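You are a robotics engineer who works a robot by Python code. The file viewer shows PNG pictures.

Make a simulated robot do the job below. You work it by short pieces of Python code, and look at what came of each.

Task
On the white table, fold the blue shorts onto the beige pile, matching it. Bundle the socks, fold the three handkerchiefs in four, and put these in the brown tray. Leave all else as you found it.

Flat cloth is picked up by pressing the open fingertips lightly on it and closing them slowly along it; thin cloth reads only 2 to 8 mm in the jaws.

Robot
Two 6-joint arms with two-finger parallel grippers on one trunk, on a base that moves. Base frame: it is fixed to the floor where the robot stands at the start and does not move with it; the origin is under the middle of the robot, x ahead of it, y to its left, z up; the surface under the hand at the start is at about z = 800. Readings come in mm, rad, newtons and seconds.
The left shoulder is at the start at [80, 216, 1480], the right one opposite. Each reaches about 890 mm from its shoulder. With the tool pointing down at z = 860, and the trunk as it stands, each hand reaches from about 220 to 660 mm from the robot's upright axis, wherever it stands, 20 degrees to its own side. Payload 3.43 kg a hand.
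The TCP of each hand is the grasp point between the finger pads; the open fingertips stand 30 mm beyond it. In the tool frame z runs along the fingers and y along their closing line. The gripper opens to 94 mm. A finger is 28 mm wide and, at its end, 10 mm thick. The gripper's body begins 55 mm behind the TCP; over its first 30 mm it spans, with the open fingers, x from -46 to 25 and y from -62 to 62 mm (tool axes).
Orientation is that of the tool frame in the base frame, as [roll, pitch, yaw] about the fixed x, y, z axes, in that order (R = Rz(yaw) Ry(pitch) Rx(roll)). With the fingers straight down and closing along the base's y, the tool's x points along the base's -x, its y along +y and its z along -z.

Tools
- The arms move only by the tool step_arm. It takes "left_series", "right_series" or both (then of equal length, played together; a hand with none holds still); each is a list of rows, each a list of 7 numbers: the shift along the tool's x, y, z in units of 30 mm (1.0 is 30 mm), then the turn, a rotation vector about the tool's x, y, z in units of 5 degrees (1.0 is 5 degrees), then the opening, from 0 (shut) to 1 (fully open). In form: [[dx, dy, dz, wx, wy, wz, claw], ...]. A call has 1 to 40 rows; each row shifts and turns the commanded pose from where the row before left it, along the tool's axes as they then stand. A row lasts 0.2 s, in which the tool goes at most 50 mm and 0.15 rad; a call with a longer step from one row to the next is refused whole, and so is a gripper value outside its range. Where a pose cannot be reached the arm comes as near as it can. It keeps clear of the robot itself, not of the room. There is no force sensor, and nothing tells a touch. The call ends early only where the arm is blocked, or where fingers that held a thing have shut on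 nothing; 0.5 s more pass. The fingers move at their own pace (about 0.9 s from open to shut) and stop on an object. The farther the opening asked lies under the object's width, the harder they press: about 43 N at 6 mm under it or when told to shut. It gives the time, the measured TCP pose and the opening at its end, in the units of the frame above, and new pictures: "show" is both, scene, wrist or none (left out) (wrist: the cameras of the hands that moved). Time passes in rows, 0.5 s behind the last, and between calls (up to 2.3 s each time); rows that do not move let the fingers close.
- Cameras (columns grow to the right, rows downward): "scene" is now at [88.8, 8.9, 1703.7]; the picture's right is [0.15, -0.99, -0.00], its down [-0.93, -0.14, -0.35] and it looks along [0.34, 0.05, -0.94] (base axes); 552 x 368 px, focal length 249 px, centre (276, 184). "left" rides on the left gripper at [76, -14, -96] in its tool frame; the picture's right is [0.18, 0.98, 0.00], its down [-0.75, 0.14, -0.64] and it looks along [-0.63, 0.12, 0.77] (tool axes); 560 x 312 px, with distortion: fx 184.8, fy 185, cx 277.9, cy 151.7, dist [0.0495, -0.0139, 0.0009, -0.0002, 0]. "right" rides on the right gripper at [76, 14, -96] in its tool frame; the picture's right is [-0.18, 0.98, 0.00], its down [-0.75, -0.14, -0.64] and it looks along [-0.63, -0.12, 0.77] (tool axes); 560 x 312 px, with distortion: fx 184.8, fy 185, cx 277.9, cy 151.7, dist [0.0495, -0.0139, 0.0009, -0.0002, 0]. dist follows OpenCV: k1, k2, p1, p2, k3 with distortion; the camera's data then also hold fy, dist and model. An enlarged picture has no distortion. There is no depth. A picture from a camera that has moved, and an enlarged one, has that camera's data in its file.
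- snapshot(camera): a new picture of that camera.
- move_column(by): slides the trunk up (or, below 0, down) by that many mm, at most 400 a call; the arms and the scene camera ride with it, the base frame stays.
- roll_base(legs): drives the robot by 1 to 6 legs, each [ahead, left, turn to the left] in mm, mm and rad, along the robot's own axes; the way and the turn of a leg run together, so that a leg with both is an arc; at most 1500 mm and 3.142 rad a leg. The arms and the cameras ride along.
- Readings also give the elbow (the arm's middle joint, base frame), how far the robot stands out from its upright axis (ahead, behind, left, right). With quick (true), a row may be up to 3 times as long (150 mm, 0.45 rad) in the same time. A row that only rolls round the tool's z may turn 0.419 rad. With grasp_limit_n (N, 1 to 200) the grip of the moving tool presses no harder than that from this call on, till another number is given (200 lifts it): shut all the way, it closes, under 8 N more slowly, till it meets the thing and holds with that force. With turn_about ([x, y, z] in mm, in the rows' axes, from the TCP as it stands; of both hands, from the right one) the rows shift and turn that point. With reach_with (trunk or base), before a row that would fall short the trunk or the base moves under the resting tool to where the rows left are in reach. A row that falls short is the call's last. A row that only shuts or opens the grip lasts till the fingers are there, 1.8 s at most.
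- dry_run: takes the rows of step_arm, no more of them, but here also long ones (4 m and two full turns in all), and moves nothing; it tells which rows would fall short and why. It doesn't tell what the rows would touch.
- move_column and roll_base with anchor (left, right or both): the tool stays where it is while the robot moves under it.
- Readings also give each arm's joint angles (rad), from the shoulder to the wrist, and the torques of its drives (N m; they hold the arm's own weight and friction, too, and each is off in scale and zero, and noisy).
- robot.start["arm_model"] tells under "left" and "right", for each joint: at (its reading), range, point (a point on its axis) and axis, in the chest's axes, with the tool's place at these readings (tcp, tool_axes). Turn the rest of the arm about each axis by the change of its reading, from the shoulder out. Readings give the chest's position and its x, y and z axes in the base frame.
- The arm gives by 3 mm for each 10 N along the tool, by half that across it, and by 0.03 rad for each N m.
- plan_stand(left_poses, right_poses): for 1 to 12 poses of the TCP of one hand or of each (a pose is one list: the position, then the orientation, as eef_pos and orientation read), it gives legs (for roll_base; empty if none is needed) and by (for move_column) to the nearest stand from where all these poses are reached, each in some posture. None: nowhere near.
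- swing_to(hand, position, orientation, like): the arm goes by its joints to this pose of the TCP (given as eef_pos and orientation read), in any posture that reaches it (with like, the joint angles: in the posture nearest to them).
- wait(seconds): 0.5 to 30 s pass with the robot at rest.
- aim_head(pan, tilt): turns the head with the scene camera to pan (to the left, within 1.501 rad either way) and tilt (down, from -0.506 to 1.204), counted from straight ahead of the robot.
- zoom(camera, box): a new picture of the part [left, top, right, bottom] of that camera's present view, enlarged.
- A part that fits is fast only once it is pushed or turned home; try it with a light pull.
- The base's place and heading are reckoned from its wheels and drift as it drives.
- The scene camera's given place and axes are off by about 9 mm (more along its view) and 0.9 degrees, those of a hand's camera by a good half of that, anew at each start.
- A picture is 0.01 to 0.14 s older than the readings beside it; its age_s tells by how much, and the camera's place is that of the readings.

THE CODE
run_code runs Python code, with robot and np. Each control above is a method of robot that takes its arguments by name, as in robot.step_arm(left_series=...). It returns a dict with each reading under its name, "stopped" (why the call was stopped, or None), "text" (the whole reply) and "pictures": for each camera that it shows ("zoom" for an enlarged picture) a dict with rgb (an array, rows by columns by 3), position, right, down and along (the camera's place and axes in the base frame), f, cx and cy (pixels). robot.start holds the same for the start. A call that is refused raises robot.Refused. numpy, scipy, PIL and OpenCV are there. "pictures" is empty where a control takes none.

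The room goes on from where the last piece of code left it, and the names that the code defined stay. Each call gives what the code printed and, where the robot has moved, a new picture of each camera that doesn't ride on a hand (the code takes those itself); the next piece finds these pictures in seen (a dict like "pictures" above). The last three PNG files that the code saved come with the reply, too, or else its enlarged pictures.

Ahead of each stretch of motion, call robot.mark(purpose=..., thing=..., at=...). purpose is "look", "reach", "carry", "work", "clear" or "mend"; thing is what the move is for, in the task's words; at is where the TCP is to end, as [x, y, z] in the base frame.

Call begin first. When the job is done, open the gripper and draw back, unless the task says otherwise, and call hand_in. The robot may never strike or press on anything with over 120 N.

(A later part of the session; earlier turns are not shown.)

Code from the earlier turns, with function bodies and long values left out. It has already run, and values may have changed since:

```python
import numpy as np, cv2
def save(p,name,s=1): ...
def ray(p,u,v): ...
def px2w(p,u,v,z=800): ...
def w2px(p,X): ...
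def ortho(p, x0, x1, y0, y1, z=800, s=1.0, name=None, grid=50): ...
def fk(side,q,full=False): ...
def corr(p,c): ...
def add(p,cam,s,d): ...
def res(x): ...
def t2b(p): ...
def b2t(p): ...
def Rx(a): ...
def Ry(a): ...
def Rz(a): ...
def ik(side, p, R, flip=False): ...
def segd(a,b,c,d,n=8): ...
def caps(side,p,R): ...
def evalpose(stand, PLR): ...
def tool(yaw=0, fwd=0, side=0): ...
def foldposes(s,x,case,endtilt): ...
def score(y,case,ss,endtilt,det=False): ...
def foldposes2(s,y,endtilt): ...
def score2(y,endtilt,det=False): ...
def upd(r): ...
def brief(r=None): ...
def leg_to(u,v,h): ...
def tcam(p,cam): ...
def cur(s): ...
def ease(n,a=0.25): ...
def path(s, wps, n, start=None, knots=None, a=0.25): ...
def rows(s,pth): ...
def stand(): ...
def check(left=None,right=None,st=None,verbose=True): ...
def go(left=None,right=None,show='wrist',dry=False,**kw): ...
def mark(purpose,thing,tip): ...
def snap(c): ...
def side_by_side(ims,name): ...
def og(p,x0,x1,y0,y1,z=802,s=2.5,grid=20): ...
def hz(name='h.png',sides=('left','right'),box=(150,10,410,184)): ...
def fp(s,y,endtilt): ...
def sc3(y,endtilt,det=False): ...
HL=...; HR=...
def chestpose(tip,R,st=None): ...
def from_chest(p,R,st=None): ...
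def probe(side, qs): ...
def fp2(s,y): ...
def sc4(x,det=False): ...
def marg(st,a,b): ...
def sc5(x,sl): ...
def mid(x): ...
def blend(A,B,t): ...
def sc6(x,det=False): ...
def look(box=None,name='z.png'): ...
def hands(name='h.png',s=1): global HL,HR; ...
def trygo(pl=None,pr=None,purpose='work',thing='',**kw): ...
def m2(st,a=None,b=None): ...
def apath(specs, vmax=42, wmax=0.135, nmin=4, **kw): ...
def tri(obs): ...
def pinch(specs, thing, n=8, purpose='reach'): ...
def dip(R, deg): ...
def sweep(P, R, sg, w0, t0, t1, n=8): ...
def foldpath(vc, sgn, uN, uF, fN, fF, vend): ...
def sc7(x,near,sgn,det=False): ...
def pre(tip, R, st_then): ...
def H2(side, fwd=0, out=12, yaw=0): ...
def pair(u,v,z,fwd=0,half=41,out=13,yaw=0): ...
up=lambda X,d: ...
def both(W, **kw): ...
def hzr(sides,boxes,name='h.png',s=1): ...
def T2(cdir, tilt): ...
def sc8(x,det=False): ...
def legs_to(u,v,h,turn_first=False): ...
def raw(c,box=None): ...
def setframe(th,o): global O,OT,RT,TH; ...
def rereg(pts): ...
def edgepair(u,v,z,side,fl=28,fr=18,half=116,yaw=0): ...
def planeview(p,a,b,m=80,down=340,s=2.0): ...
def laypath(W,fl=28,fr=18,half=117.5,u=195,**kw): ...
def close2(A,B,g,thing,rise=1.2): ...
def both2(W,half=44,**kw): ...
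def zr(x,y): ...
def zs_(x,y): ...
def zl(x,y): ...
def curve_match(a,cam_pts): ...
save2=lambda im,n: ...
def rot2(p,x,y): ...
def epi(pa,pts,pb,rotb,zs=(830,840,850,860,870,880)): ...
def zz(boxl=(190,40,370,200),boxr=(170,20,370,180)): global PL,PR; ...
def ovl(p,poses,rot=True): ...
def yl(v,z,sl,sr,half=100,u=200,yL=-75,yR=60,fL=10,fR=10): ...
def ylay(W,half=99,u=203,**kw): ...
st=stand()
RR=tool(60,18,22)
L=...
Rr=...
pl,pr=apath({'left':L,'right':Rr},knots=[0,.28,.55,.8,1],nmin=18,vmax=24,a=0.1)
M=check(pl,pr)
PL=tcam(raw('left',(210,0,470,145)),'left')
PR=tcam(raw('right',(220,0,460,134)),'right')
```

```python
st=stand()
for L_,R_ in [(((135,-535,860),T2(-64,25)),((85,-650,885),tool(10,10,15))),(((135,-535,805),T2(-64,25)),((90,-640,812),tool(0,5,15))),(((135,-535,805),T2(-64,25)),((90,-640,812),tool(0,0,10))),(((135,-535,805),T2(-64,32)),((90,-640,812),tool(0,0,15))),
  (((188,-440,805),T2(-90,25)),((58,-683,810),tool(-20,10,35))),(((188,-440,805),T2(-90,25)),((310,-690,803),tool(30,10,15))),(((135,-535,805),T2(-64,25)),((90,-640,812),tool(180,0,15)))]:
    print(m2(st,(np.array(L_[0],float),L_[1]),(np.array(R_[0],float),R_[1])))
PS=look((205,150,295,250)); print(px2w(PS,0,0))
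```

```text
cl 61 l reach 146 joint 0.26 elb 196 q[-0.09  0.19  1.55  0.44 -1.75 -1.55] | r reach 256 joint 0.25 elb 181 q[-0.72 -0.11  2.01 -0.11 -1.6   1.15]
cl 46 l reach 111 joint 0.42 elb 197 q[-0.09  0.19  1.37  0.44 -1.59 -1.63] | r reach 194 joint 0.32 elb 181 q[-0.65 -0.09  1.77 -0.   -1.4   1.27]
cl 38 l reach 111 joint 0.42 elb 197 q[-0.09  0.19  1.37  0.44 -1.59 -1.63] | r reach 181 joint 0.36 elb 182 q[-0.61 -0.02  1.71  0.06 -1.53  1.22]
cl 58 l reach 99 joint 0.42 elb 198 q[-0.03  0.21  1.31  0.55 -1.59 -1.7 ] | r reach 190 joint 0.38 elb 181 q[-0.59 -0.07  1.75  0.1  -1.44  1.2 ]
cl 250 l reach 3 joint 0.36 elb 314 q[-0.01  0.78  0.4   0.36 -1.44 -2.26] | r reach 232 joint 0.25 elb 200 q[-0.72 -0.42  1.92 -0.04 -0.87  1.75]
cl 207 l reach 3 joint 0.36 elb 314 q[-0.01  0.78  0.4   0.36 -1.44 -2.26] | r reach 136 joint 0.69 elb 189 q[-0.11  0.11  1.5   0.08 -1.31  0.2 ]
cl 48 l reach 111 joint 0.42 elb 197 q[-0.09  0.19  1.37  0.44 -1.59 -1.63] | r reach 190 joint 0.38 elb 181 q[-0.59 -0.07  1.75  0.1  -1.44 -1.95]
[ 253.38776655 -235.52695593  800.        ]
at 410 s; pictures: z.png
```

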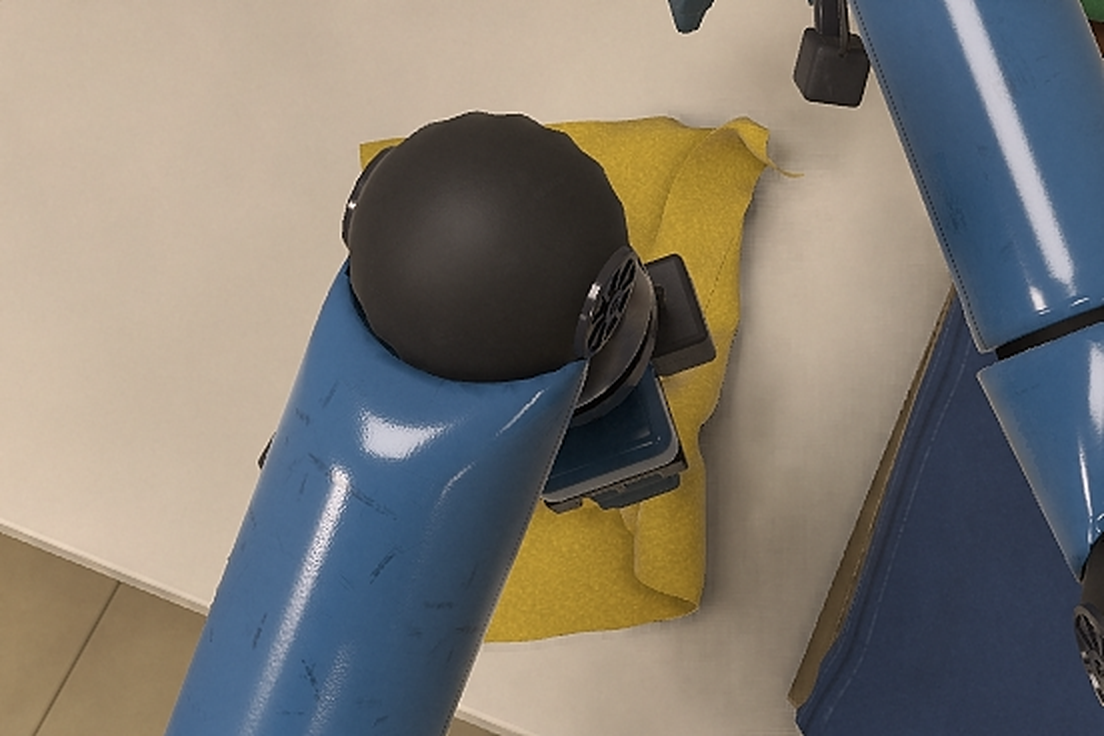

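```python
PL0=PL; HL0=HL
L=[(np.array([115,-570,925.]),T2(-58,16),54),(np.array([125,-515,880.]),T2(-64,22),54)]
Rr=[(np.array([250,-680,915.]),tool(25,8,15),46),(np.array([92,-652,885.]),tool(5,5,12),36)]
pl,pr=apath({'left':L,'right':Rr},knots=[0,.5,1],vmax=30,a=0.25)
M=check(pl,pr)
if M[:,[2,5]].min()>0.0 and M[:,0].min()>15:
    print(trygo(pl,pr,'mend','yellow handkerchief: reach the folded-over corner')); brief()
    hands(); zz((120,0,440,178),(150,0,410,145))
```

```text
clear 67 | L reach 161 joint 0.07 elbow 184 | R reach 153 joint 0.29 elbow 181 [14 14  6  0  0  9 14]
clear 67 | L reach 161 joint 0.07 elbow 184 | R reach 153 joint 0.29 elbow 181 [14 14  6  0  0  9 14]
t 413.9 stopped None base [152.3, -891.8, 0.796] chest [149.7, -892.4, 1405.0]
left tip [ 125.1 -515.5  880.2] zax [ 0.17 -0.33 -0.93] w 53.7 q [-0.066, 0.19, 0.0, 1.628, 0.394, -1.829, -1.553] tq [0.09, 11.06, 1.25, 6.16, 0.35, 0.06, -0.01] ('cmd err', array([-0. , -0.6,  0.2]))
right tip [  92.9 -653.6  884.4] zax [ 0.09  0.21 -0.97] w 35.7 q [-0.642, -0.07, 0.0, 1.986, -0.021, -1.689, 1.168] tq [0.29, 7.94, -0.48, 6.87, 0.11, 0.28, -0.22] ('cmd err', array([ 0.8, -1.5, -0.6]))
True
t 413.9 stopped None base [152.3, -891.8, 0.796] chest [149.7, -892.4, 1405.0]
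left tip [ 125.1 -515.5  880.2] zax [ 0.17 -0.33 -0.93] w 53.7 q [-0.066, 0.19, 0.0, 1.628, 0.394, -1.829, -1.553] tq [0.09, 11.06, 1.25, 6.16, 0.35, 0.06, -0.01] ('cmd err', array([-0. , -0.6,  0.2]))
right tip [  92.9 -653.6  884.4] zax [ 0.09  0.21 -0.97] w 35.7 q [-0.642, -0.07, 0.0, 1.986, -0.021, -1.689, 1.168] tq [0.29, 7.94, -0.48, 6.87, 0.11, 0.28, -0.22] ('cmd err', array([ 0.8, -1.5, -0.6]))
at 414 s; pictures: scene, h.png, a.png, b.png
```

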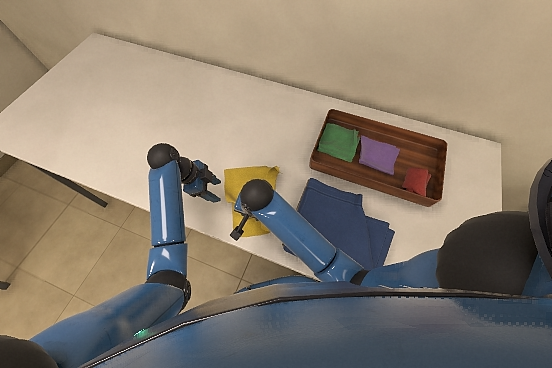

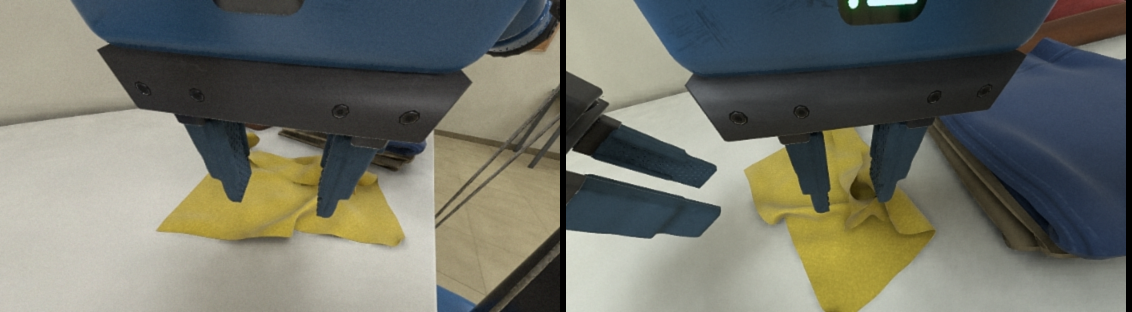

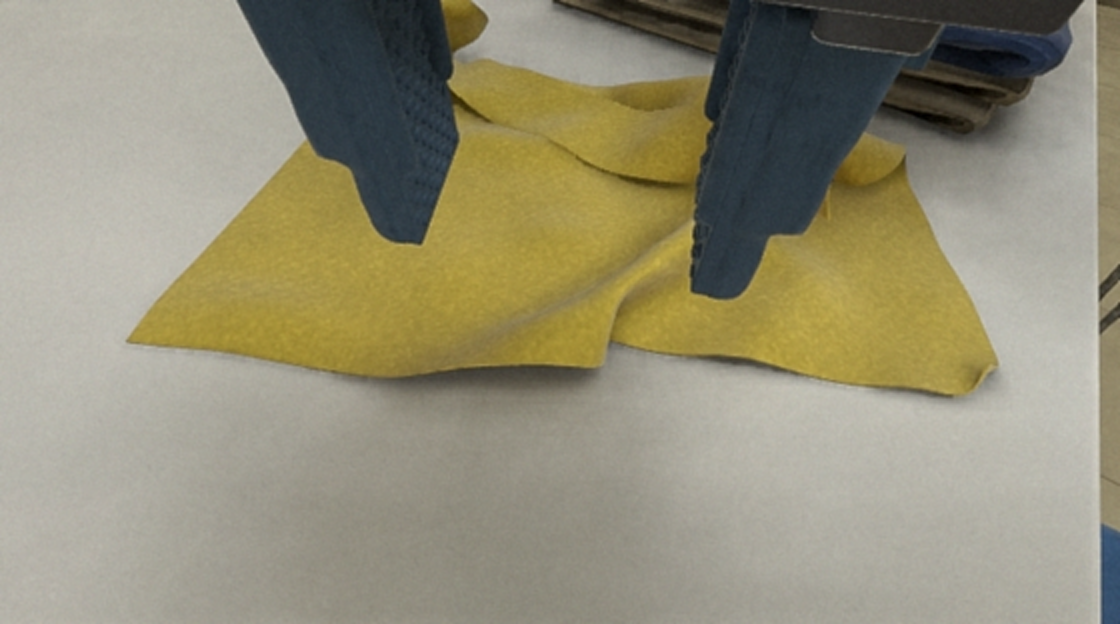

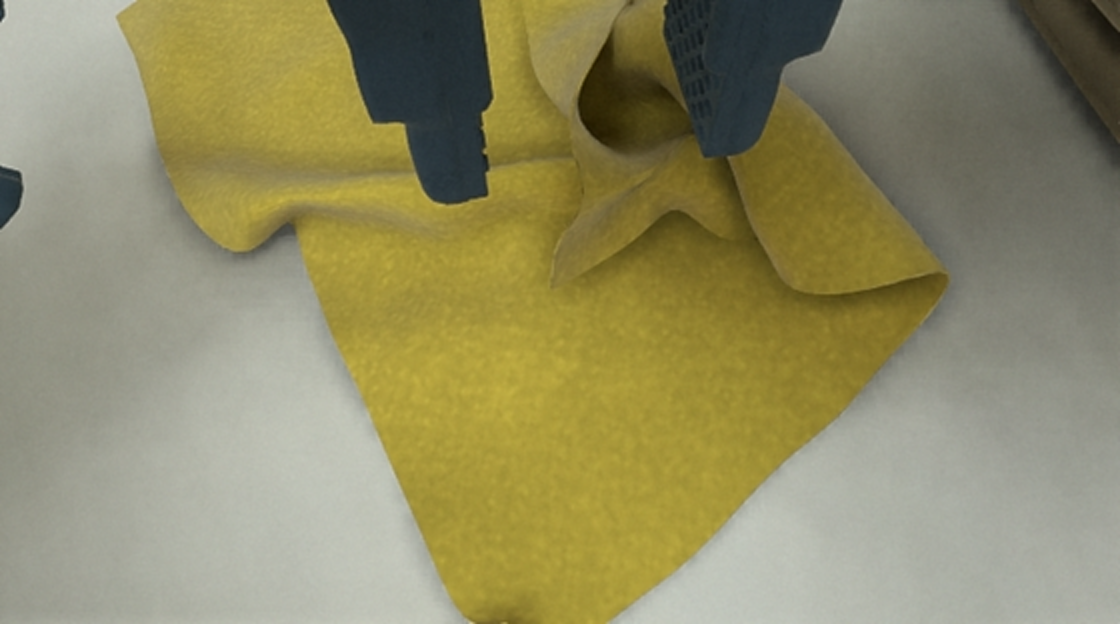

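```python
side_by_side([og(HL,-20,340,-760,-420,z=802,s=2.2),og(HR,-20,340,-760,-420,z=802,s=2.2)],'c.png')
def rot24(p,x,y):
    H,W=p['rgb'].shape[:2]; return (W-1-x/2.4,H-1-y/2.4)
for nm,a0,b0 in [('tip',(940,725),(551,288)),('kink',(1000,550),(680,210)),('apex',(1260,480),(947,275)),('edge bend',(895,530),(580,130)),('top',(945,600),(560,235))]:
    X=tri([(PL0,*rot24(PL0,*a0)),(PR,*rot2(PR,*b0))]); print(nm,X.round(), (w2px(PR,X)-rot2(PR,*b0)).round(1))
print('tip L now',tri([(PL,*rot2(PL,829,218)),(PR,*rot2(PR,551,288))]).round(),'Y2',tri([(PL,*rot2(PL,127,342)),(PR,*rot2(PR,116,17))]).round(),'apex',tri([(PL,*rot2(PL,905,155)),(PR,*rot2(PR,947,275))]).round(),'ridge',tri([(PL,*rot2(PL,602,367)),(PR,*rot2(PR,240,252))]).round())
print(PL['position'],PR['position'])
PR2=tcam(raw('right',(210,55,310,125)),'right'); save2(cv2.resize(np.ascontiguousarray(PR2['rgb'][::-1,::-1]),None,fx=2,fy=2,interpolation=cv2.INTER_CUBIC),'b.png')
```

```text
tip [  84. -634.  825.] [ 1.8 -2.6]
kink [ 107. -666.  806.] [ 2.  -2.2]
apex [  72. -717.  824.] [ 1.9 -1.4]
edge bend [ 113. -647.  842.] [ 2.1 -2.3]
top [  91. -644.  845.] [-4.2  8. ]
tip L now [  86. -634.  821.] Y2 [ 243. -460.  796.] apex [  76. -722.  809.] ridge [ 122. -541.  803.]
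[  58.83547474 -419.95655562  969.94122584] [   5.75719945 -669.02988561 1002.29666594]
at 414 s; pictures: c.png, b.png
```

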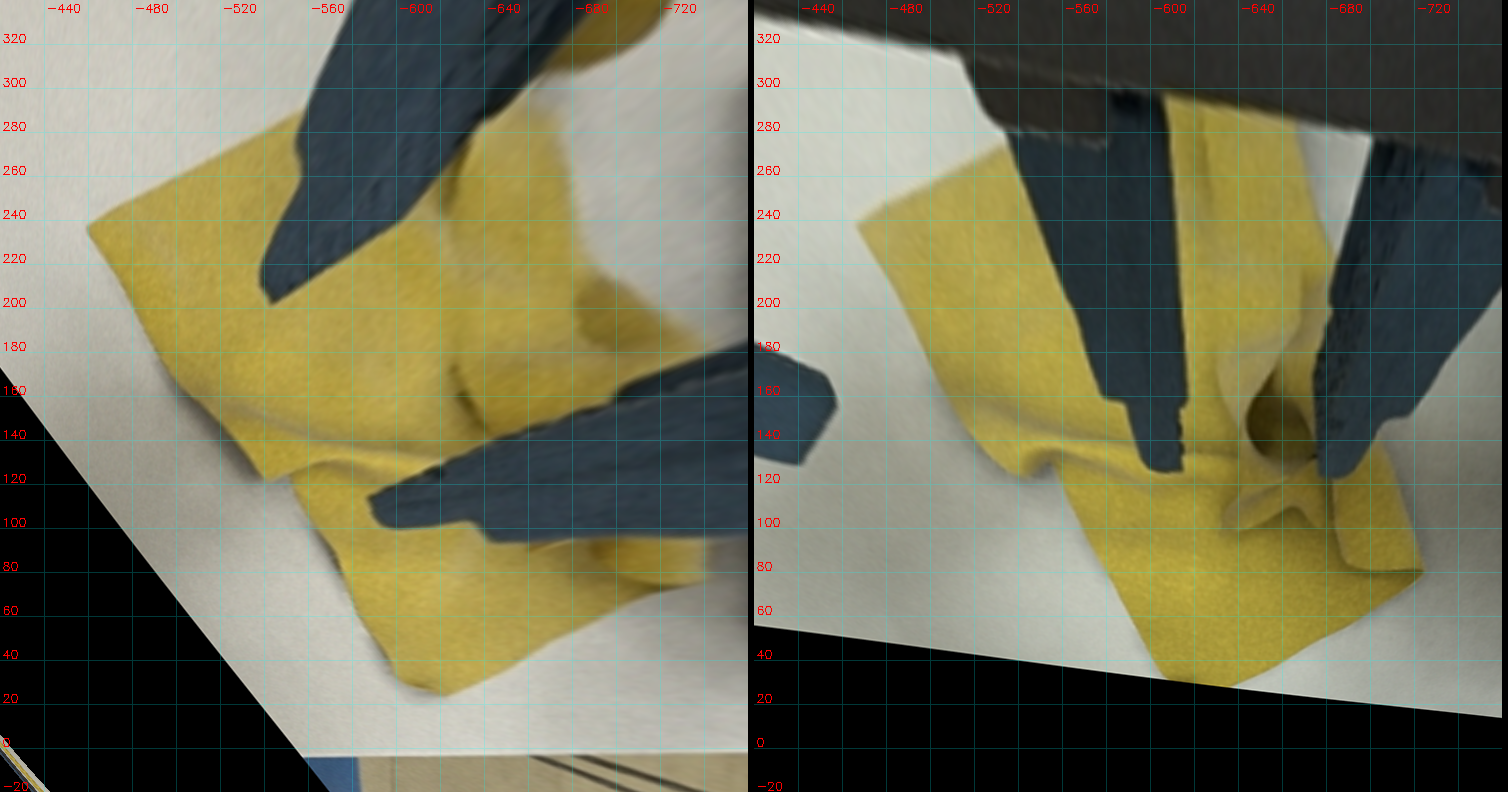

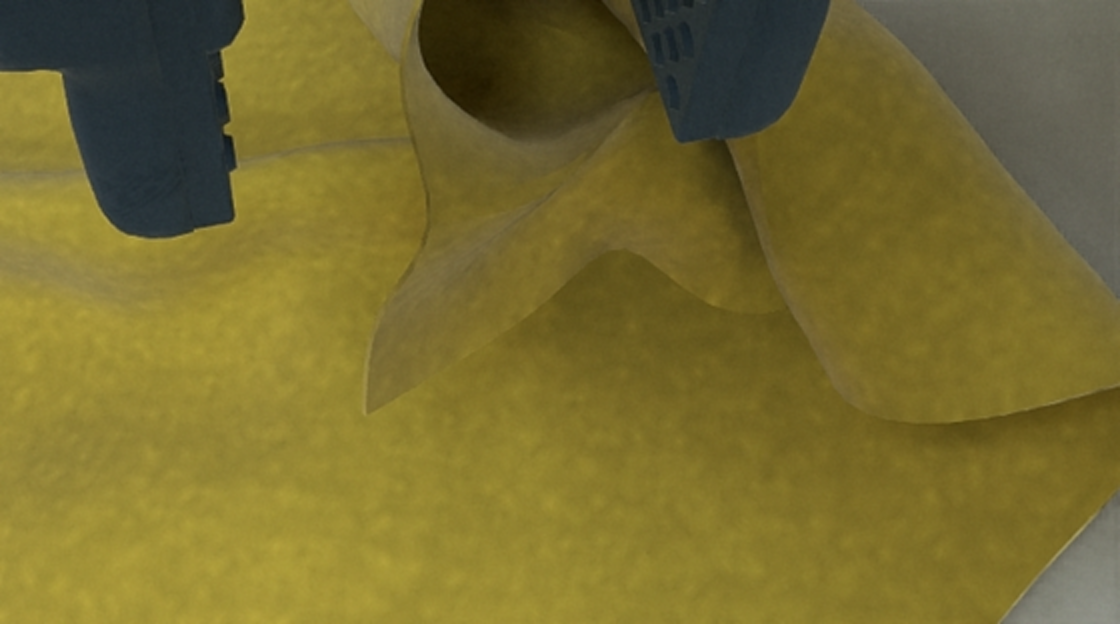

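```python
RP=tool(0,5,12); PP=np.array([93,-648,812.])
RPin=T2(-56,18); Pin=np.array([134,-566,799.0+14*np.sin(np.radians(18))-0.5])
hov=Pin-RPin[:,2]*38+[-6,10,0]
pl,pr=apath({'left':[(hov,RPin,70)],'right':[(PP+[0,-2,28],RP,40),(PP,RP,40)]},vmax=16,nmin=6)
ts=np.r_[np.linspace(0,1,5)[1:],1]
pl=pl+[pl[-1]]*len(ts); pr=pr+[(PP+[0,0,1.5*t],RP,40*(1-t)) for t in ts]
M=check(pl,pr); print(m2(stand(),(Pin,RPin),(PP+[0,-20,30],tool(0,5,18))), '\n', m2(stand(),(np.array([178,-444,803.]),T2(-90,18)),(np.array([62,-680,812.]),tool(-10,5,35))))
if M[:,[2,5]].min()>0.0 and M[:,0].min()>15:
    print(trygo(pl,pr,'mend','yellow handkerchief: pinch the folded-over corner')); brief()
    zz((120,20,440,198),(190,40,370,141))
```

```text
clear 19 | L reach 161 joint 0.19 elbow 189 | R reach 193 joint 0.32 elbow 181 [10  0  0  6  6  6  4]
cl 43 l reach 134 joint 0.46 elb 190 q[-0.22  0.12  1.5   0.31 -1.55 -1.36] | r reach 238 joint 0.37 elb 182 q[-0.6  -0.19  1.95  0.03 -1.43  1.22] 
 cl 201 l reach 28 joint 0.46 elb 263 q[-0.05  0.58  0.8   0.27 -1.55 -2.16] | r reach 232 joint 0.36 elb 197 q[-0.61 -0.4   1.92  0.15 -0.92  1.36]
clear 19 | L reach 161 joint 0.19 elbow 189 | R reach 193 joint 0.32 elbow 181 [10  0  0  6  6  6  4]
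t 417.7 stopped None base [152.3, -891.8, 0.796] chest [149.6, -892.5, 1405.1]
left tip [ 121.6 -546.6  838.9] zax [ 0.17 -0.25 -0.95] w 68.9 q [-0.168, 0.105, 0.0, 1.627, 0.311, -1.672, -1.375] tq [0.33, 9.63, 1.09, 6.45, 0.29, 0.08, 0.06] ('cmd err', array([ 0.1, -0.4,  0. ]))
right tip [  93.8 -648.6  813.5] zax [ 0.09  0.21 -0.97] w 6.0 q [-0.646, -0.079, 0.0, 1.772, -0.024, -1.466, 1.265] tq [-0.21, 7.69, -0.36, 6.87, 0.02, 0.31, -0.15] ('cmd err', array([ 0.6, -0.6, -0. ]))
True
t 417.7 stopped None base [152.3, -891.8, 0.796] chest [149.6, -892.5, 1405.1]
left tip [ 121.6 -546.6  838.9] zax [ 0.17 -0.25 -0.95] w 68.9 q [-0.168, 0.105, 0.0, 1.627, 0.311, -1.672, -1.375] tq [0.33, 9.63, 1.09, 6.45, 0.29, 0.08, 0.06] ('cmd err', array([ 0.1, -0.4,  0. ]))
right tip [  93.8 -648.6  813.5] zax [ 0.09  0.21 -0.97] w 6.0 q [-0.646, -0.079, 0.0, 1.772, -0.024, -1.466, 1.265] tq [-0.21, 7.69, -0.36, 6.87, 0.02, 0.31, -0.15] ('cmd err', array([ 0.6, -0.6, -0. ]))
at 419 s; pictures: scene, a.png, b.png
```

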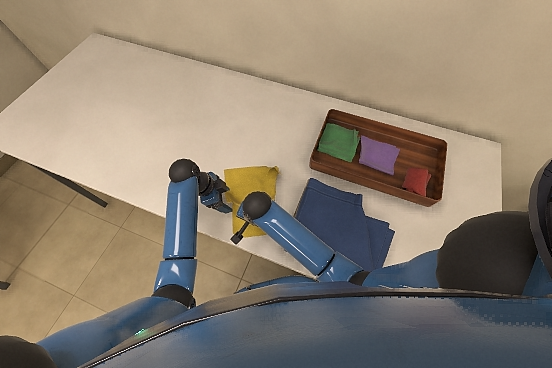

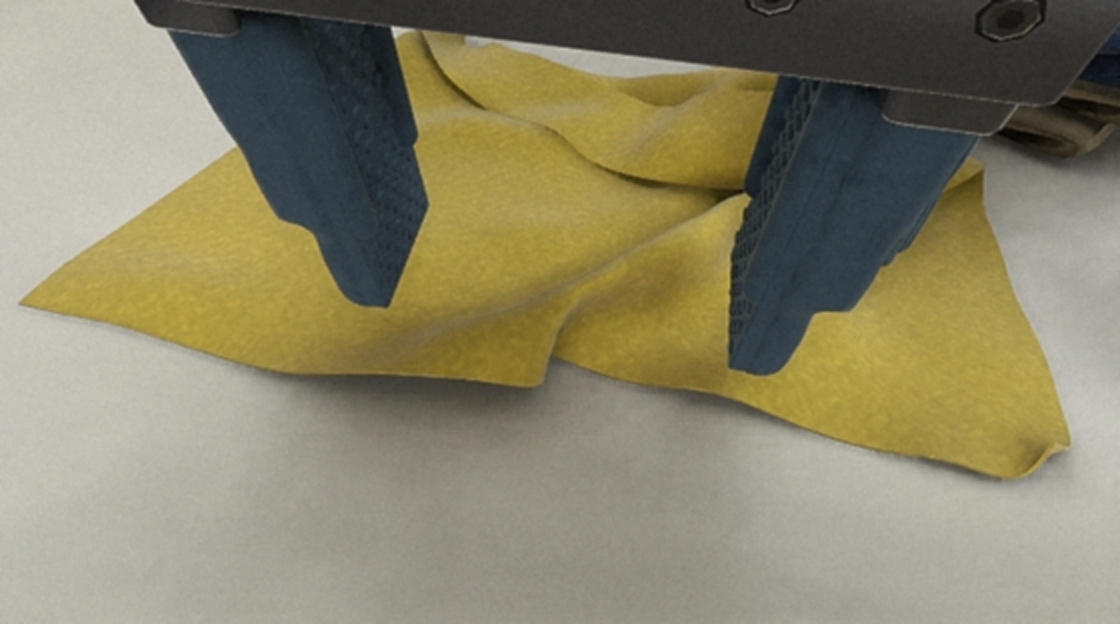

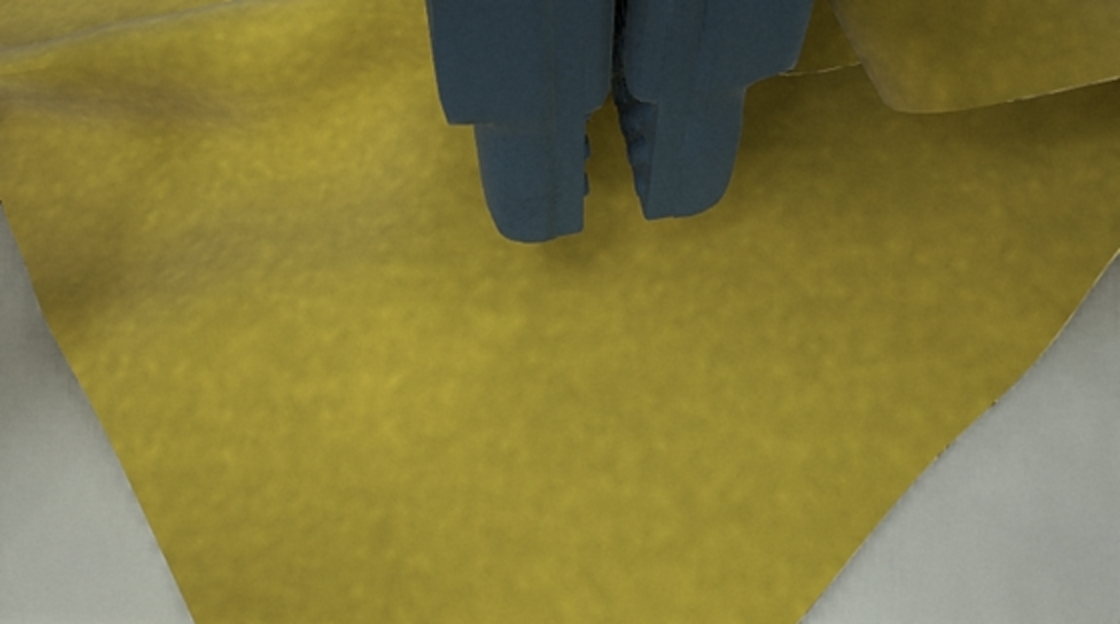

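```python
zp=Pin[2]
L=[(Pin+[0,0,8],RPin,70),(Pin,RPin,70),(Pin+[2,4,0],T2(-57,18),92),(np.array([158,-505,zp]),T2(-73,18),92),(np.array([178,-446,zp]),T2(-90,18),92)]
Rr=[(np.array([93,-660,838.]),tool(0,5,16),0),(np.array([92,-670,850.]),tool(0,5,20),0),(np.array([90,-678,858.]),tool(-2,5,22),0),(np.array([80,-680,856.]),tool(-6,5,28),0),(np.array([70,-668,826.]),tool(-10,5,35),0)]
pl,pr=apath({'left':L,'right':Rr},knots=[0,.14,.25,.42,.7,1],nmin=22,vmax=16,a=0.12)
M=check(pl,pr)
if M[:,[2,5]].min()>0.0 and M[:,0].min()>12:
    print(trygo(pl,pr,'mend','yellow handkerchief: unroll the flap')); brief()
    hands(); PS=look((190,140,300,240)); save2(og(PS,0,380,-760,-380,z=802,s=2.2),'c.png')
```

```text
clear 14 | L reach 29 joint 0.35 elbow 189 | R reach 198 joint 0.33 elbow 181 [ 1 21  0  0  0  0  1]
clear 14 | L reach 29 joint 0.35 elbow 189 | R reach 198 joint 0.33 elbow 181 [ 1 21  0  0  0  0  1]
t 426.8 stopped None base [152.3, -891.8, 0.796] chest [149.3, -893.2, 1405.0]
left tip [ 178.2 -446.4  806.2] zax [ 0.   -0.31 -0.95] w 92.0 q [-0.052, 0.578, 0.0, 0.817, 0.271, -1.566, -2.15] tq [0.95, 14.51, 0.88, 4.67, -0.21, 0.19, -0.01] ('cmd err', array([ 0.2, -0.3,  3.3]))
right tip [  70.1 -668.9  826.1] zax [ 0.09  0.57 -0.82] w 6.0 q [-0.593, -0.372, 0.0, 1.944, 0.152, -0.972, 1.36] tq [-0.48, 2.95, -0.36, 7.31, 0.16, 0.67, -0.18] ('cmd err', array([ 0. , -0.9,  0.1]))
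True
t 426.8 stopped None base [152.3, -891.8, 0.796] chest [149.3, -893.2, 1405.0]
left tip [ 178.2 -446.4  806.2] zax [ 0.   -0.31 -0.95] w 92.0 q [-0.052, 0.578, 0.0, 0.817, 0.271, -1.566, -2.15] tq [0.95, 14.51, 0.88, 4.67, -0.21, 0.19, -0.01] ('cmd err', array([ 0.2, -0.3,  3.3]))
right tip [  70.1 -668.9  826.1] zax [ 0.09  0.57 -0.82] w 6.0 q [-0.593, -0.372, 0.0, 1.944, 0.152, -0.972, 1.36] tq [-0.48, 2.95, -0.36, 7.31, 0.16, 0.67, -0.18] ('cmd err', array([ 0. , -0.9,  0.1]))
at 429 s; pictures: scene, h.png, z.png, c.png
```

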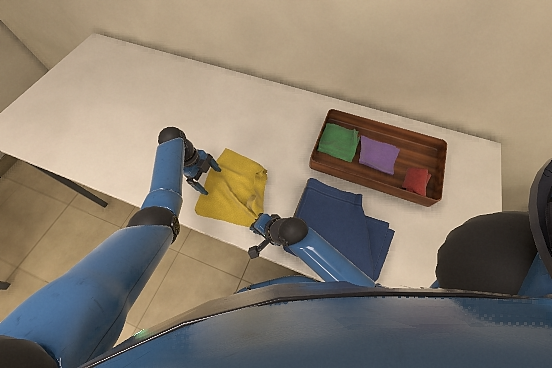

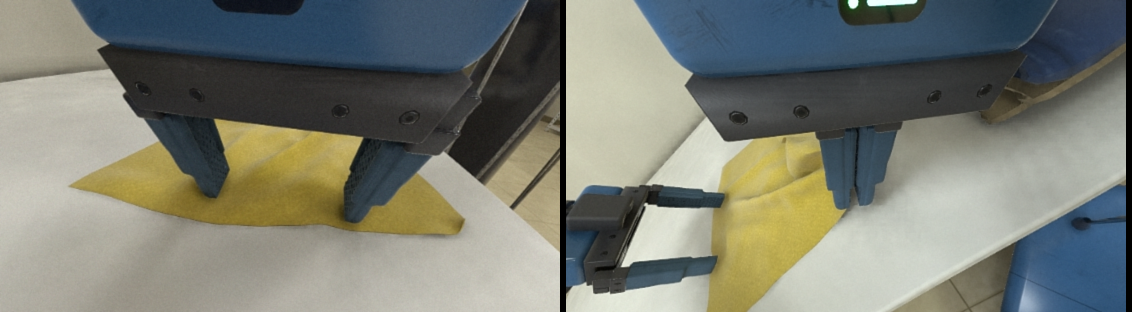

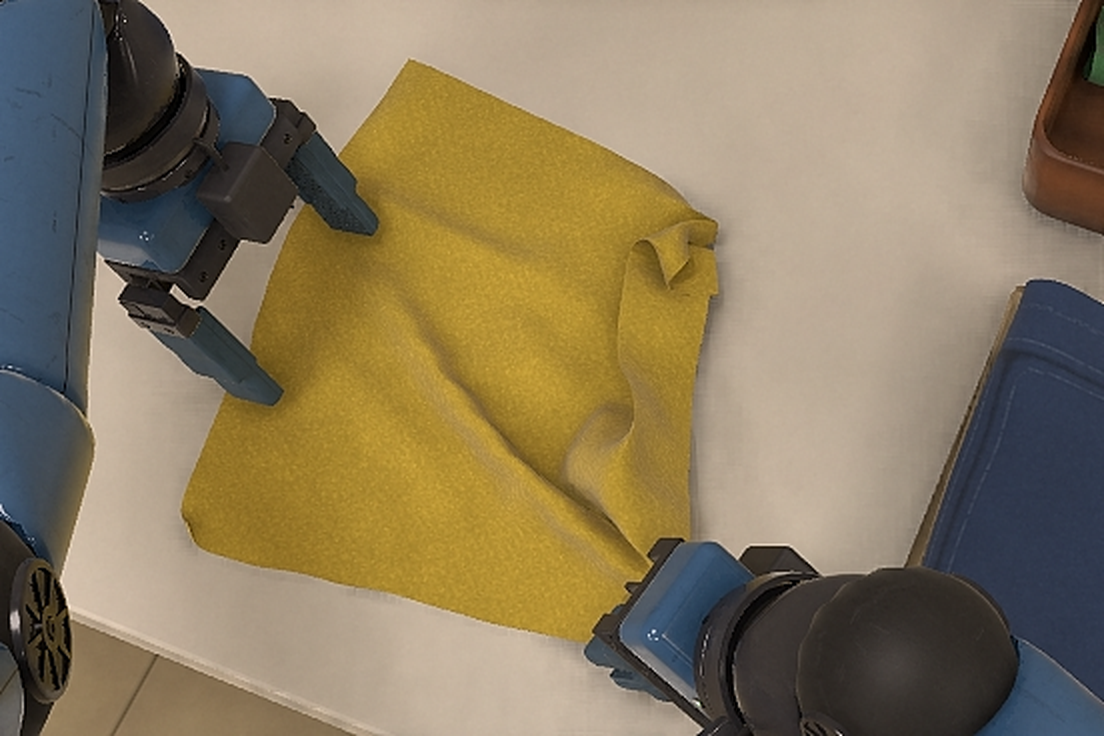

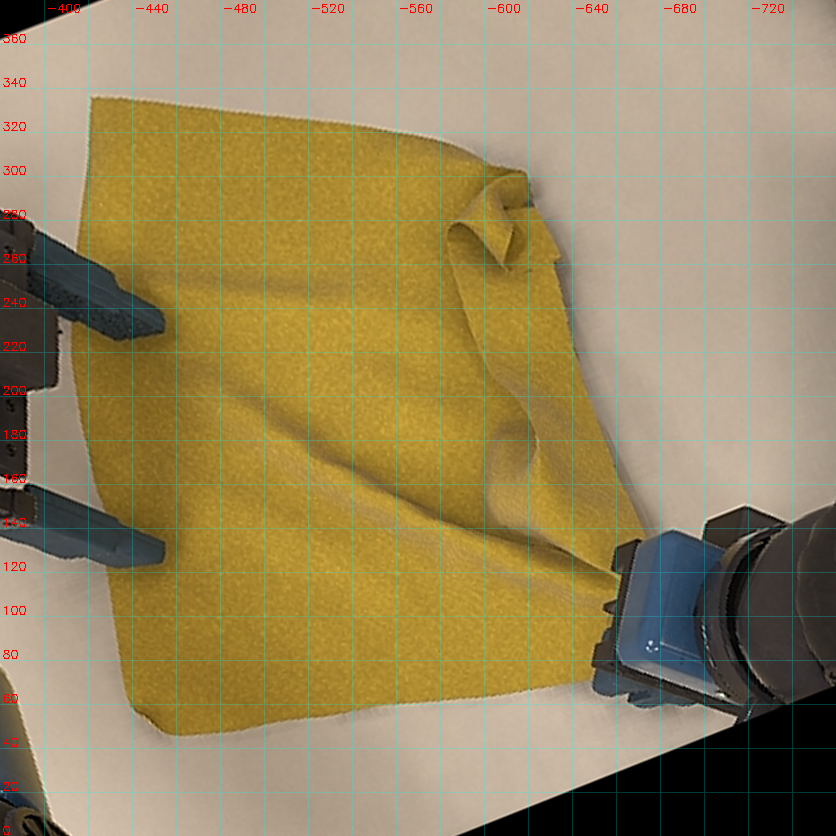

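```python
pl,pr=apath({'left':[(np.array([178,-422,zp+0.3]),T2(-90,18),92)],'right':[(np.array([73,-684,818.]),tool(-10,4,26),0),(np.array([74,-688,807.]),tool(-10,3,18),0)]},vmax=8,nmin=7,a=0.2)
M=check(pl,pr)
if M[:,[2,5]].min()>0.0 and M[:,0].min()>12:
    print(trygo(pl,pr,'mend','yellow handkerchief: draw the near side taut')); brief()
    zz((120,20,440,198),(230,40,430,152)); PS=look((190,140,300,240)); save2(og(PS,0,380,-760,-380,z=802,s=2.2),'c.png')
```

```text
clear 186 | L reach 18 joint 0.46 elbow 264 | R reach 224 joint 0.36 elbow 185 [0 6 0 0 6 6 6]
clear 186 | L reach 18 joint 0.46 elbow 264 | R reach 224 joint 0.36 elbow 185 [0 6 0 0 6 6 6]
t 433.5 stopped None base [152.3, -891.7, 0.796] chest [149.3, -893.2, 1405.1]
left tip [ 178.7 -423.9  806.2] zax [ 0.   -0.32 -0.95] w 92.0 q [-0.016, 0.642, 0.0, 0.698, 0.265, -1.525, -2.196] tq [1.79, 15.98, 1.06, 4.29, -0.62, 0.59, -0.03] ('cmd err', array([ 0.7, -1.7,  3. ]))
right tip [  74.2 -688.5  806.8] zax [ 0.06  0.31 -0.95] w 6.0 q [-0.609, -0.253, 0.0, 1.892, 0.058, -1.326, 1.391] tq [-0.19, 3.54, -0.15, 6.6, -0.03, -0.11, -0.08] ('cmd err', array([ 0.1, -0.5, -0.2]))
True
t 433.5 stopped None base [152.3, -891.7, 0.796] chest [149.3, -893.2, 1405.1]
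left tip [ 178.7 -423.9  806.2] zax [ 0.   -0.32 -0.95] w 92.0 q [-0.016, 0.642, 0.0, 0.698, 0.265, -1.525, -2.196] tq [1.79, 15.98, 1.06, 4.29, -0.62, 0.59, -0.03] ('cmd err', array([ 0.7, -1.7,  3. ]))
right tip [  74.2 -688.5  806.8] zax [ 0.06  0.31 -0.95] w 6.0 q [-0.609, -0.253, 0.0, 1.892, 0.058, -1.326, 1.391] tq [-0.19, 3.54, -0.15, 6.6, -0.03, -0.11, -0.08] ('cmd err', array([ 0.1, -0.5, -0.2]))
at 435 s; pictures: scene, b.png, z.png, c.png
```

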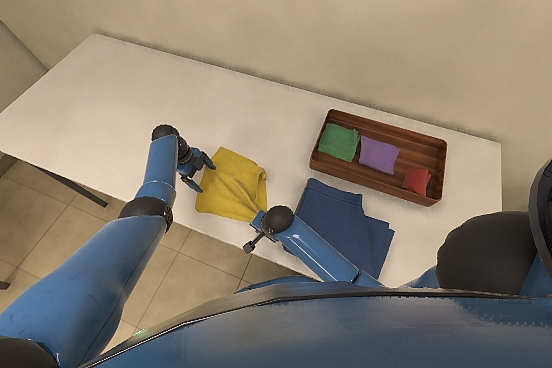

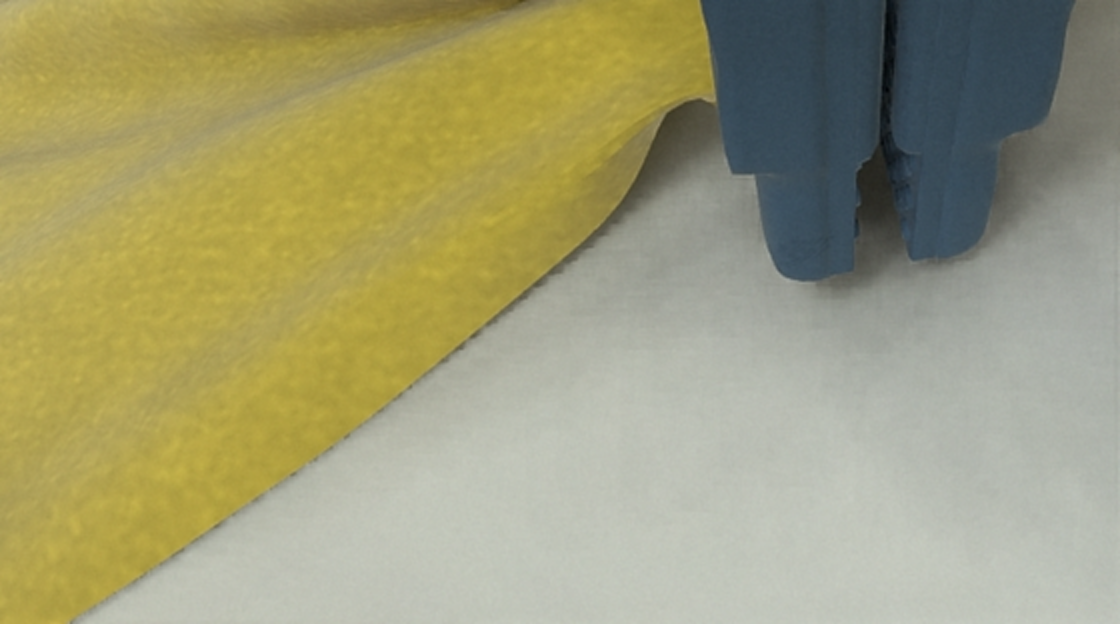

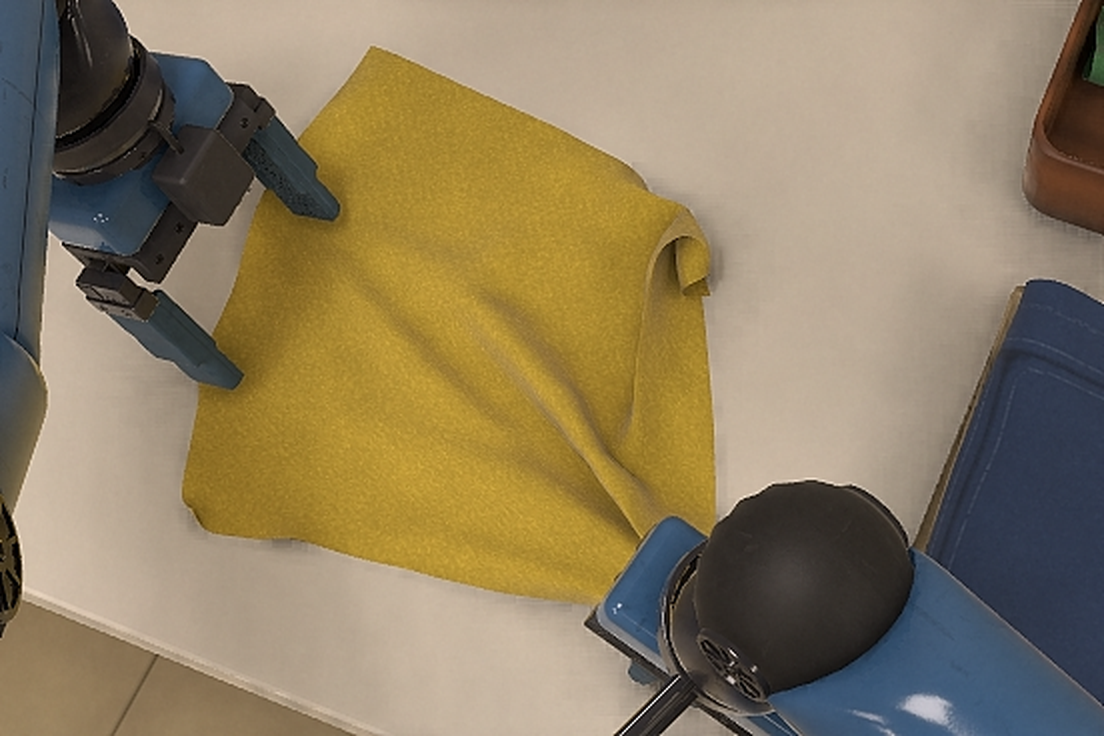

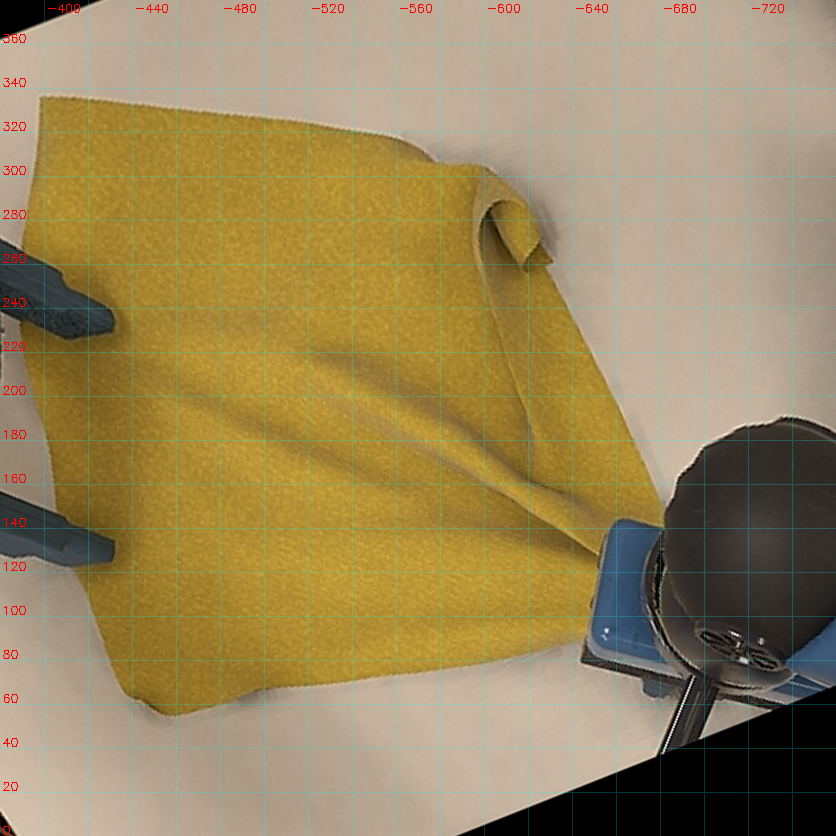

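```python
Rr=[(np.array([73,-691,806.]),tool(-10,3,16),22),(np.array([72,-700,816.]),tool(-8,3,14),34),(np.array([130,-690,880.]),tool(5,5,12),40),(np.array([240,-645,895.]),tool(25,6,10),40)]
pl,pr=apath({'right':Rr},knots=[0,.25,.42,.72,1],nmin=16,vmax=32,a=0.12)
M=check(pl,pr)
if M[:,[5]].min()>0.0 and M[:,0].min()>12:
    print(trygo(pl,pr,'mend','yellow handkerchief: reach the rolled far corner')); brief()
    hands(); zz((120,20,440,198),(190,20,390,132)); PS=look((190,140,300,240)); save2(og(PS,0,380,-760,-380,z=802,s=2.2),'c.png')
```

```text
clear 172 | L reach 18 joint 0.50 elbow 279 | R reach 190 joint 0.28 elbow 181 [16  0  0  0 16 14 11]
clear 172 | L reach 18 joint 0.50 elbow 279 | R reach 190 joint 0.28 elbow 181 [16  0  0  0 16 14 11]
t 439.2 stopped None base [152.3, -891.8, 0.796] chest [149.2, -893.3, 1405.0]
left tip [ 178.7 -422.5  806.2] zax [-0.   -0.31 -0.95] w 92.0 q [-0.016, 0.644, 0.0, 0.698, 0.262, -1.524, -2.197] tq [0.64, 15.67, 0.91, 4.14, -0.1, -0.02, -0.02] ('cmd err', array([ 0.7, -0.5,  3. ]))
right tip [ 240.1 -646.9  895.8] zax [ 0.11  0.17 -0.98] w 39.3 q [-0.311, 0.157, 0.0, 1.761, 0.021, -1.712, 0.497] tq [0.29, 11.67, -0.18, 6.47, 0.14, 0.22, -0.2] ('cmd err', array([ 0. , -2. ,  0.8]))
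True
t 439.2 stopped None base [152.3, -891.8, 0.796] chest [149.2, -893.3, 1405.0]
left tip [ 178.7 -422.5  806.2] zax [-0.   -0.31 -0.95] w 92.0 q [-0.016, 0.644, 0.0, 0.698, 0.262, -1.524, -2.197] tq [0.64, 15.67, 0.91, 4.14, -0.1, -0.02, -0.02] ('cmd err', array([ 0.7, -0.5,  3. ]))
right tip [ 240.1 -646.9  895.8] zax [ 0.11  0.17 -0.98] w 39.3 q [-0.311, 0.157, 0.0, 1.761, 0.021, -1.712, 0.497] tq [0.29, 11.67, -0.18, 6.47, 0.14, 0.22, -0.2] ('cmd err', array([ 0. , -2. ,  0.8]))
at 439 s; pictures: scene, b.png, z.png, c.png
```

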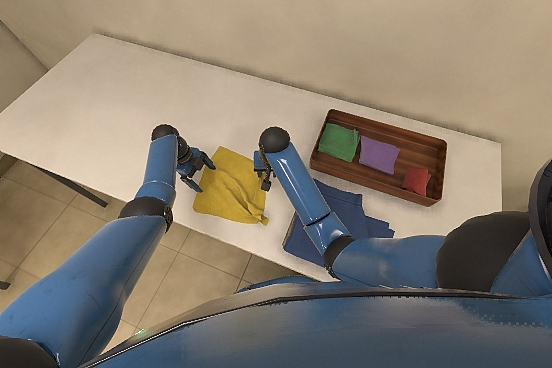

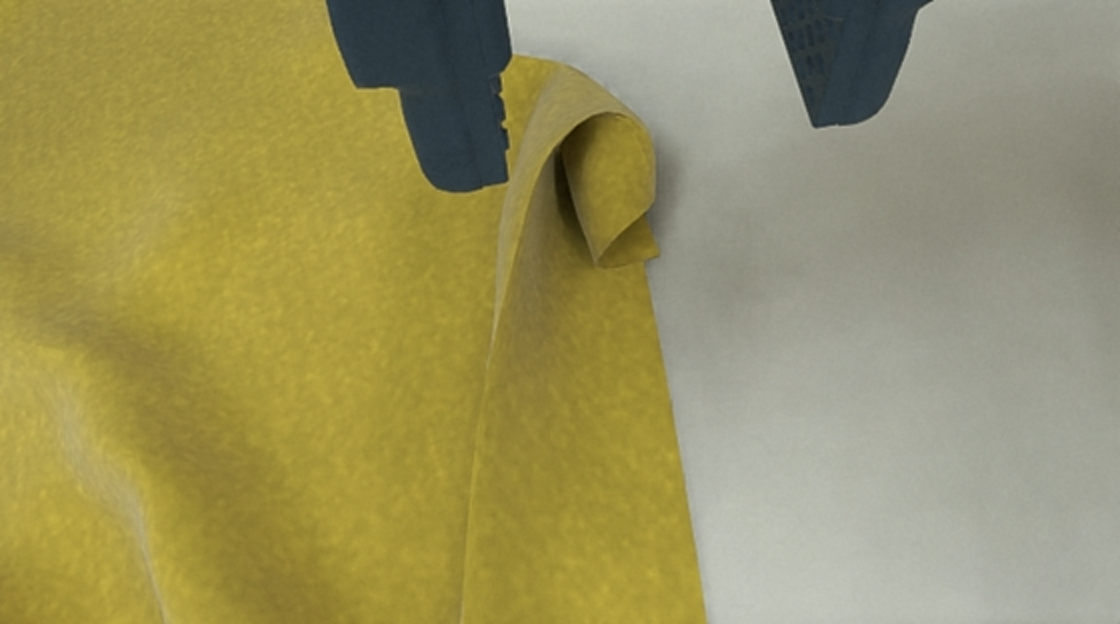

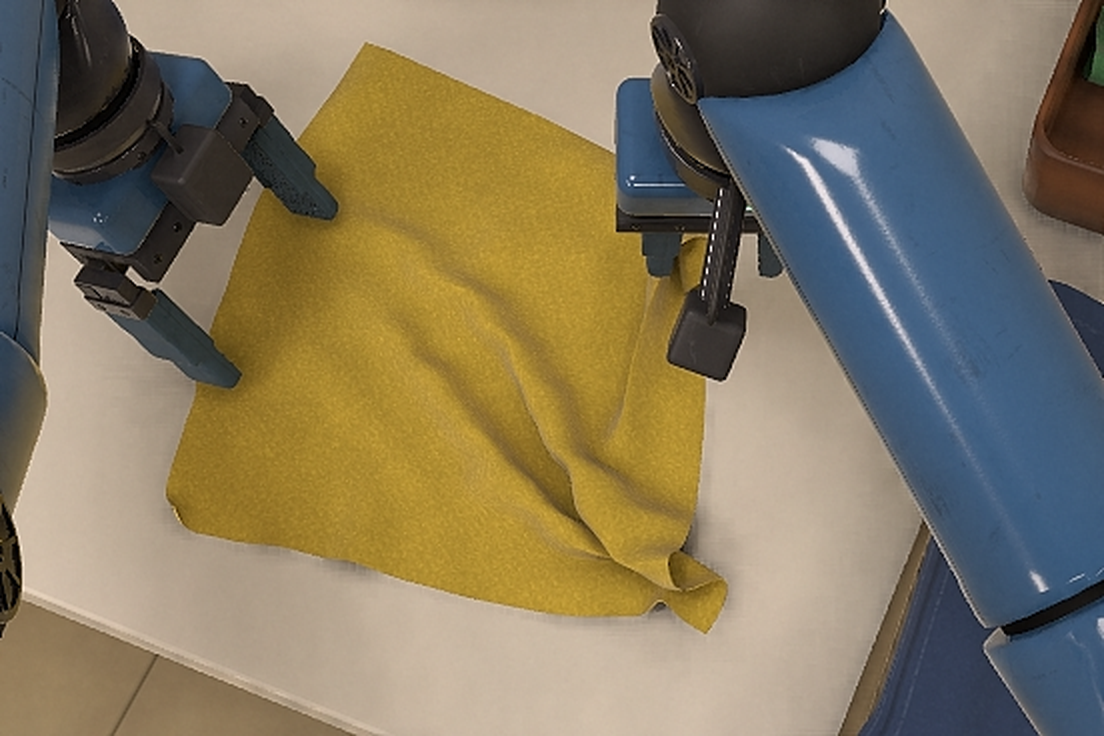

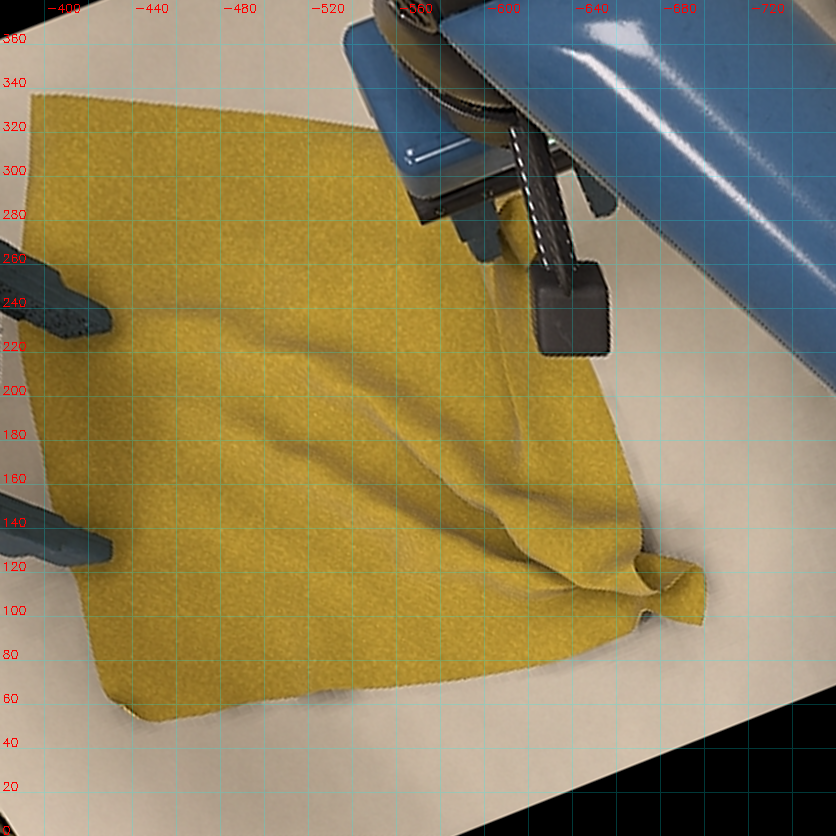

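```python
RW=tool(35,0,0)
p1=path('right',[(np.array([240,-580,868.]),tool(32,2,3),6),(np.array([244,-553,815.]),RW,0),(np.array([250,-560,802.6]),RW,0)],9,a=0.2)
p2=[(np.array([250,-560,802.6])+np.array([97,-137,0])*t,RW,0) for t in np.linspace(0,1,12)[1:]]
p3=[(np.array([350,-702,812.]),tool(35,1,2),0),(np.array([346,-702,832.]),tool(35,3,5),0),(np.array([336,-698,855.]),tool(35,5,8),0),(np.array([326,-694,872.]),tool(35,6,10),0),(np.array([322,-692,878.]),tool(35,6,10),0)]
pr=p1+p2+p3
M=check(None,pr)
if M[:,[5]].min()>0.0 and M[:,0].min()>12:
    print(trygo(None,pr,'mend','yellow handkerchief: smooth the far corner')); brief()
    hands(); PS=look((190,140,300,240)); save2(og(PS,0,380,-760,-380,z=802,s=2.2),'c.png')
```

```text
clear 51 | L reach 18 joint 0.50 elbow 279 | R reach 39 joint 0.29 elbow 196 [7 0 0 0 8 1 0]
clear 51 | L reach 18 joint 0.50 elbow 279 | R reach 39 joint 0.29 elbow 196 [7 0 0 0 8 1 0]
t 445.2 stopped None base [152.3, -891.8, 0.796] chest [149.4, -892.8, 1405.1]
left tip [ 178.3 -422.4  805. ] zax [-0.   -0.31 -0.95] w 92.0 q [-0.016, 0.642, 0.0, 0.696, 0.262, -1.522, -2.199] tq [0.55, 15.56, 0.89, 4.91, 0.05, -0.06, 0.02] ('cmd err', array([ 0.4, -0.3,  1.8]))
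right tip [ 323.5 -692.8  877.9] zax [ 0.11  0.18 -0.98] w 0.0 q [-0.089, 0.213, 0.0, 1.628, 0.068, -1.646, 0.103] tq [0.13, 12.74, -0.19, 6.56, 0.1, 0.26, -0.21] ('cmd err', array([ 1.4, -0.9, -0.1]))
True
t 445.2 stopped None base [152.3, -891.8, 0.796] chest [149.4, -892.8, 1405.1]
left tip [ 178.3 -422.4  805. ] zax [-0.   -0.31 -0.95] w 92.0 q [-0.016, 0.642, 0.0, 0.696, 0.262, -1.522, -2.199] tq [0.55, 15.56, 0.89, 4.91, 0.05, -0.06, 0.02] ('cmd err', array([ 0.4, -0.3,  1.8]))
right tip [ 323.5 -692.8  877.9] zax [ 0.11  0.18 -0.98] w 0.0 q [-0.089, 0.213, 0.0, 1.628, 0.068, -1.646, 0.103] tq [0.13, 12.74, -0.19, 6.56, 0.1, 0.26, -0.21] ('cmd err', array([ 1.4, -0.9, -0.1]))
at 445 s; pictures: scene, h.png, z.png, c.png
```

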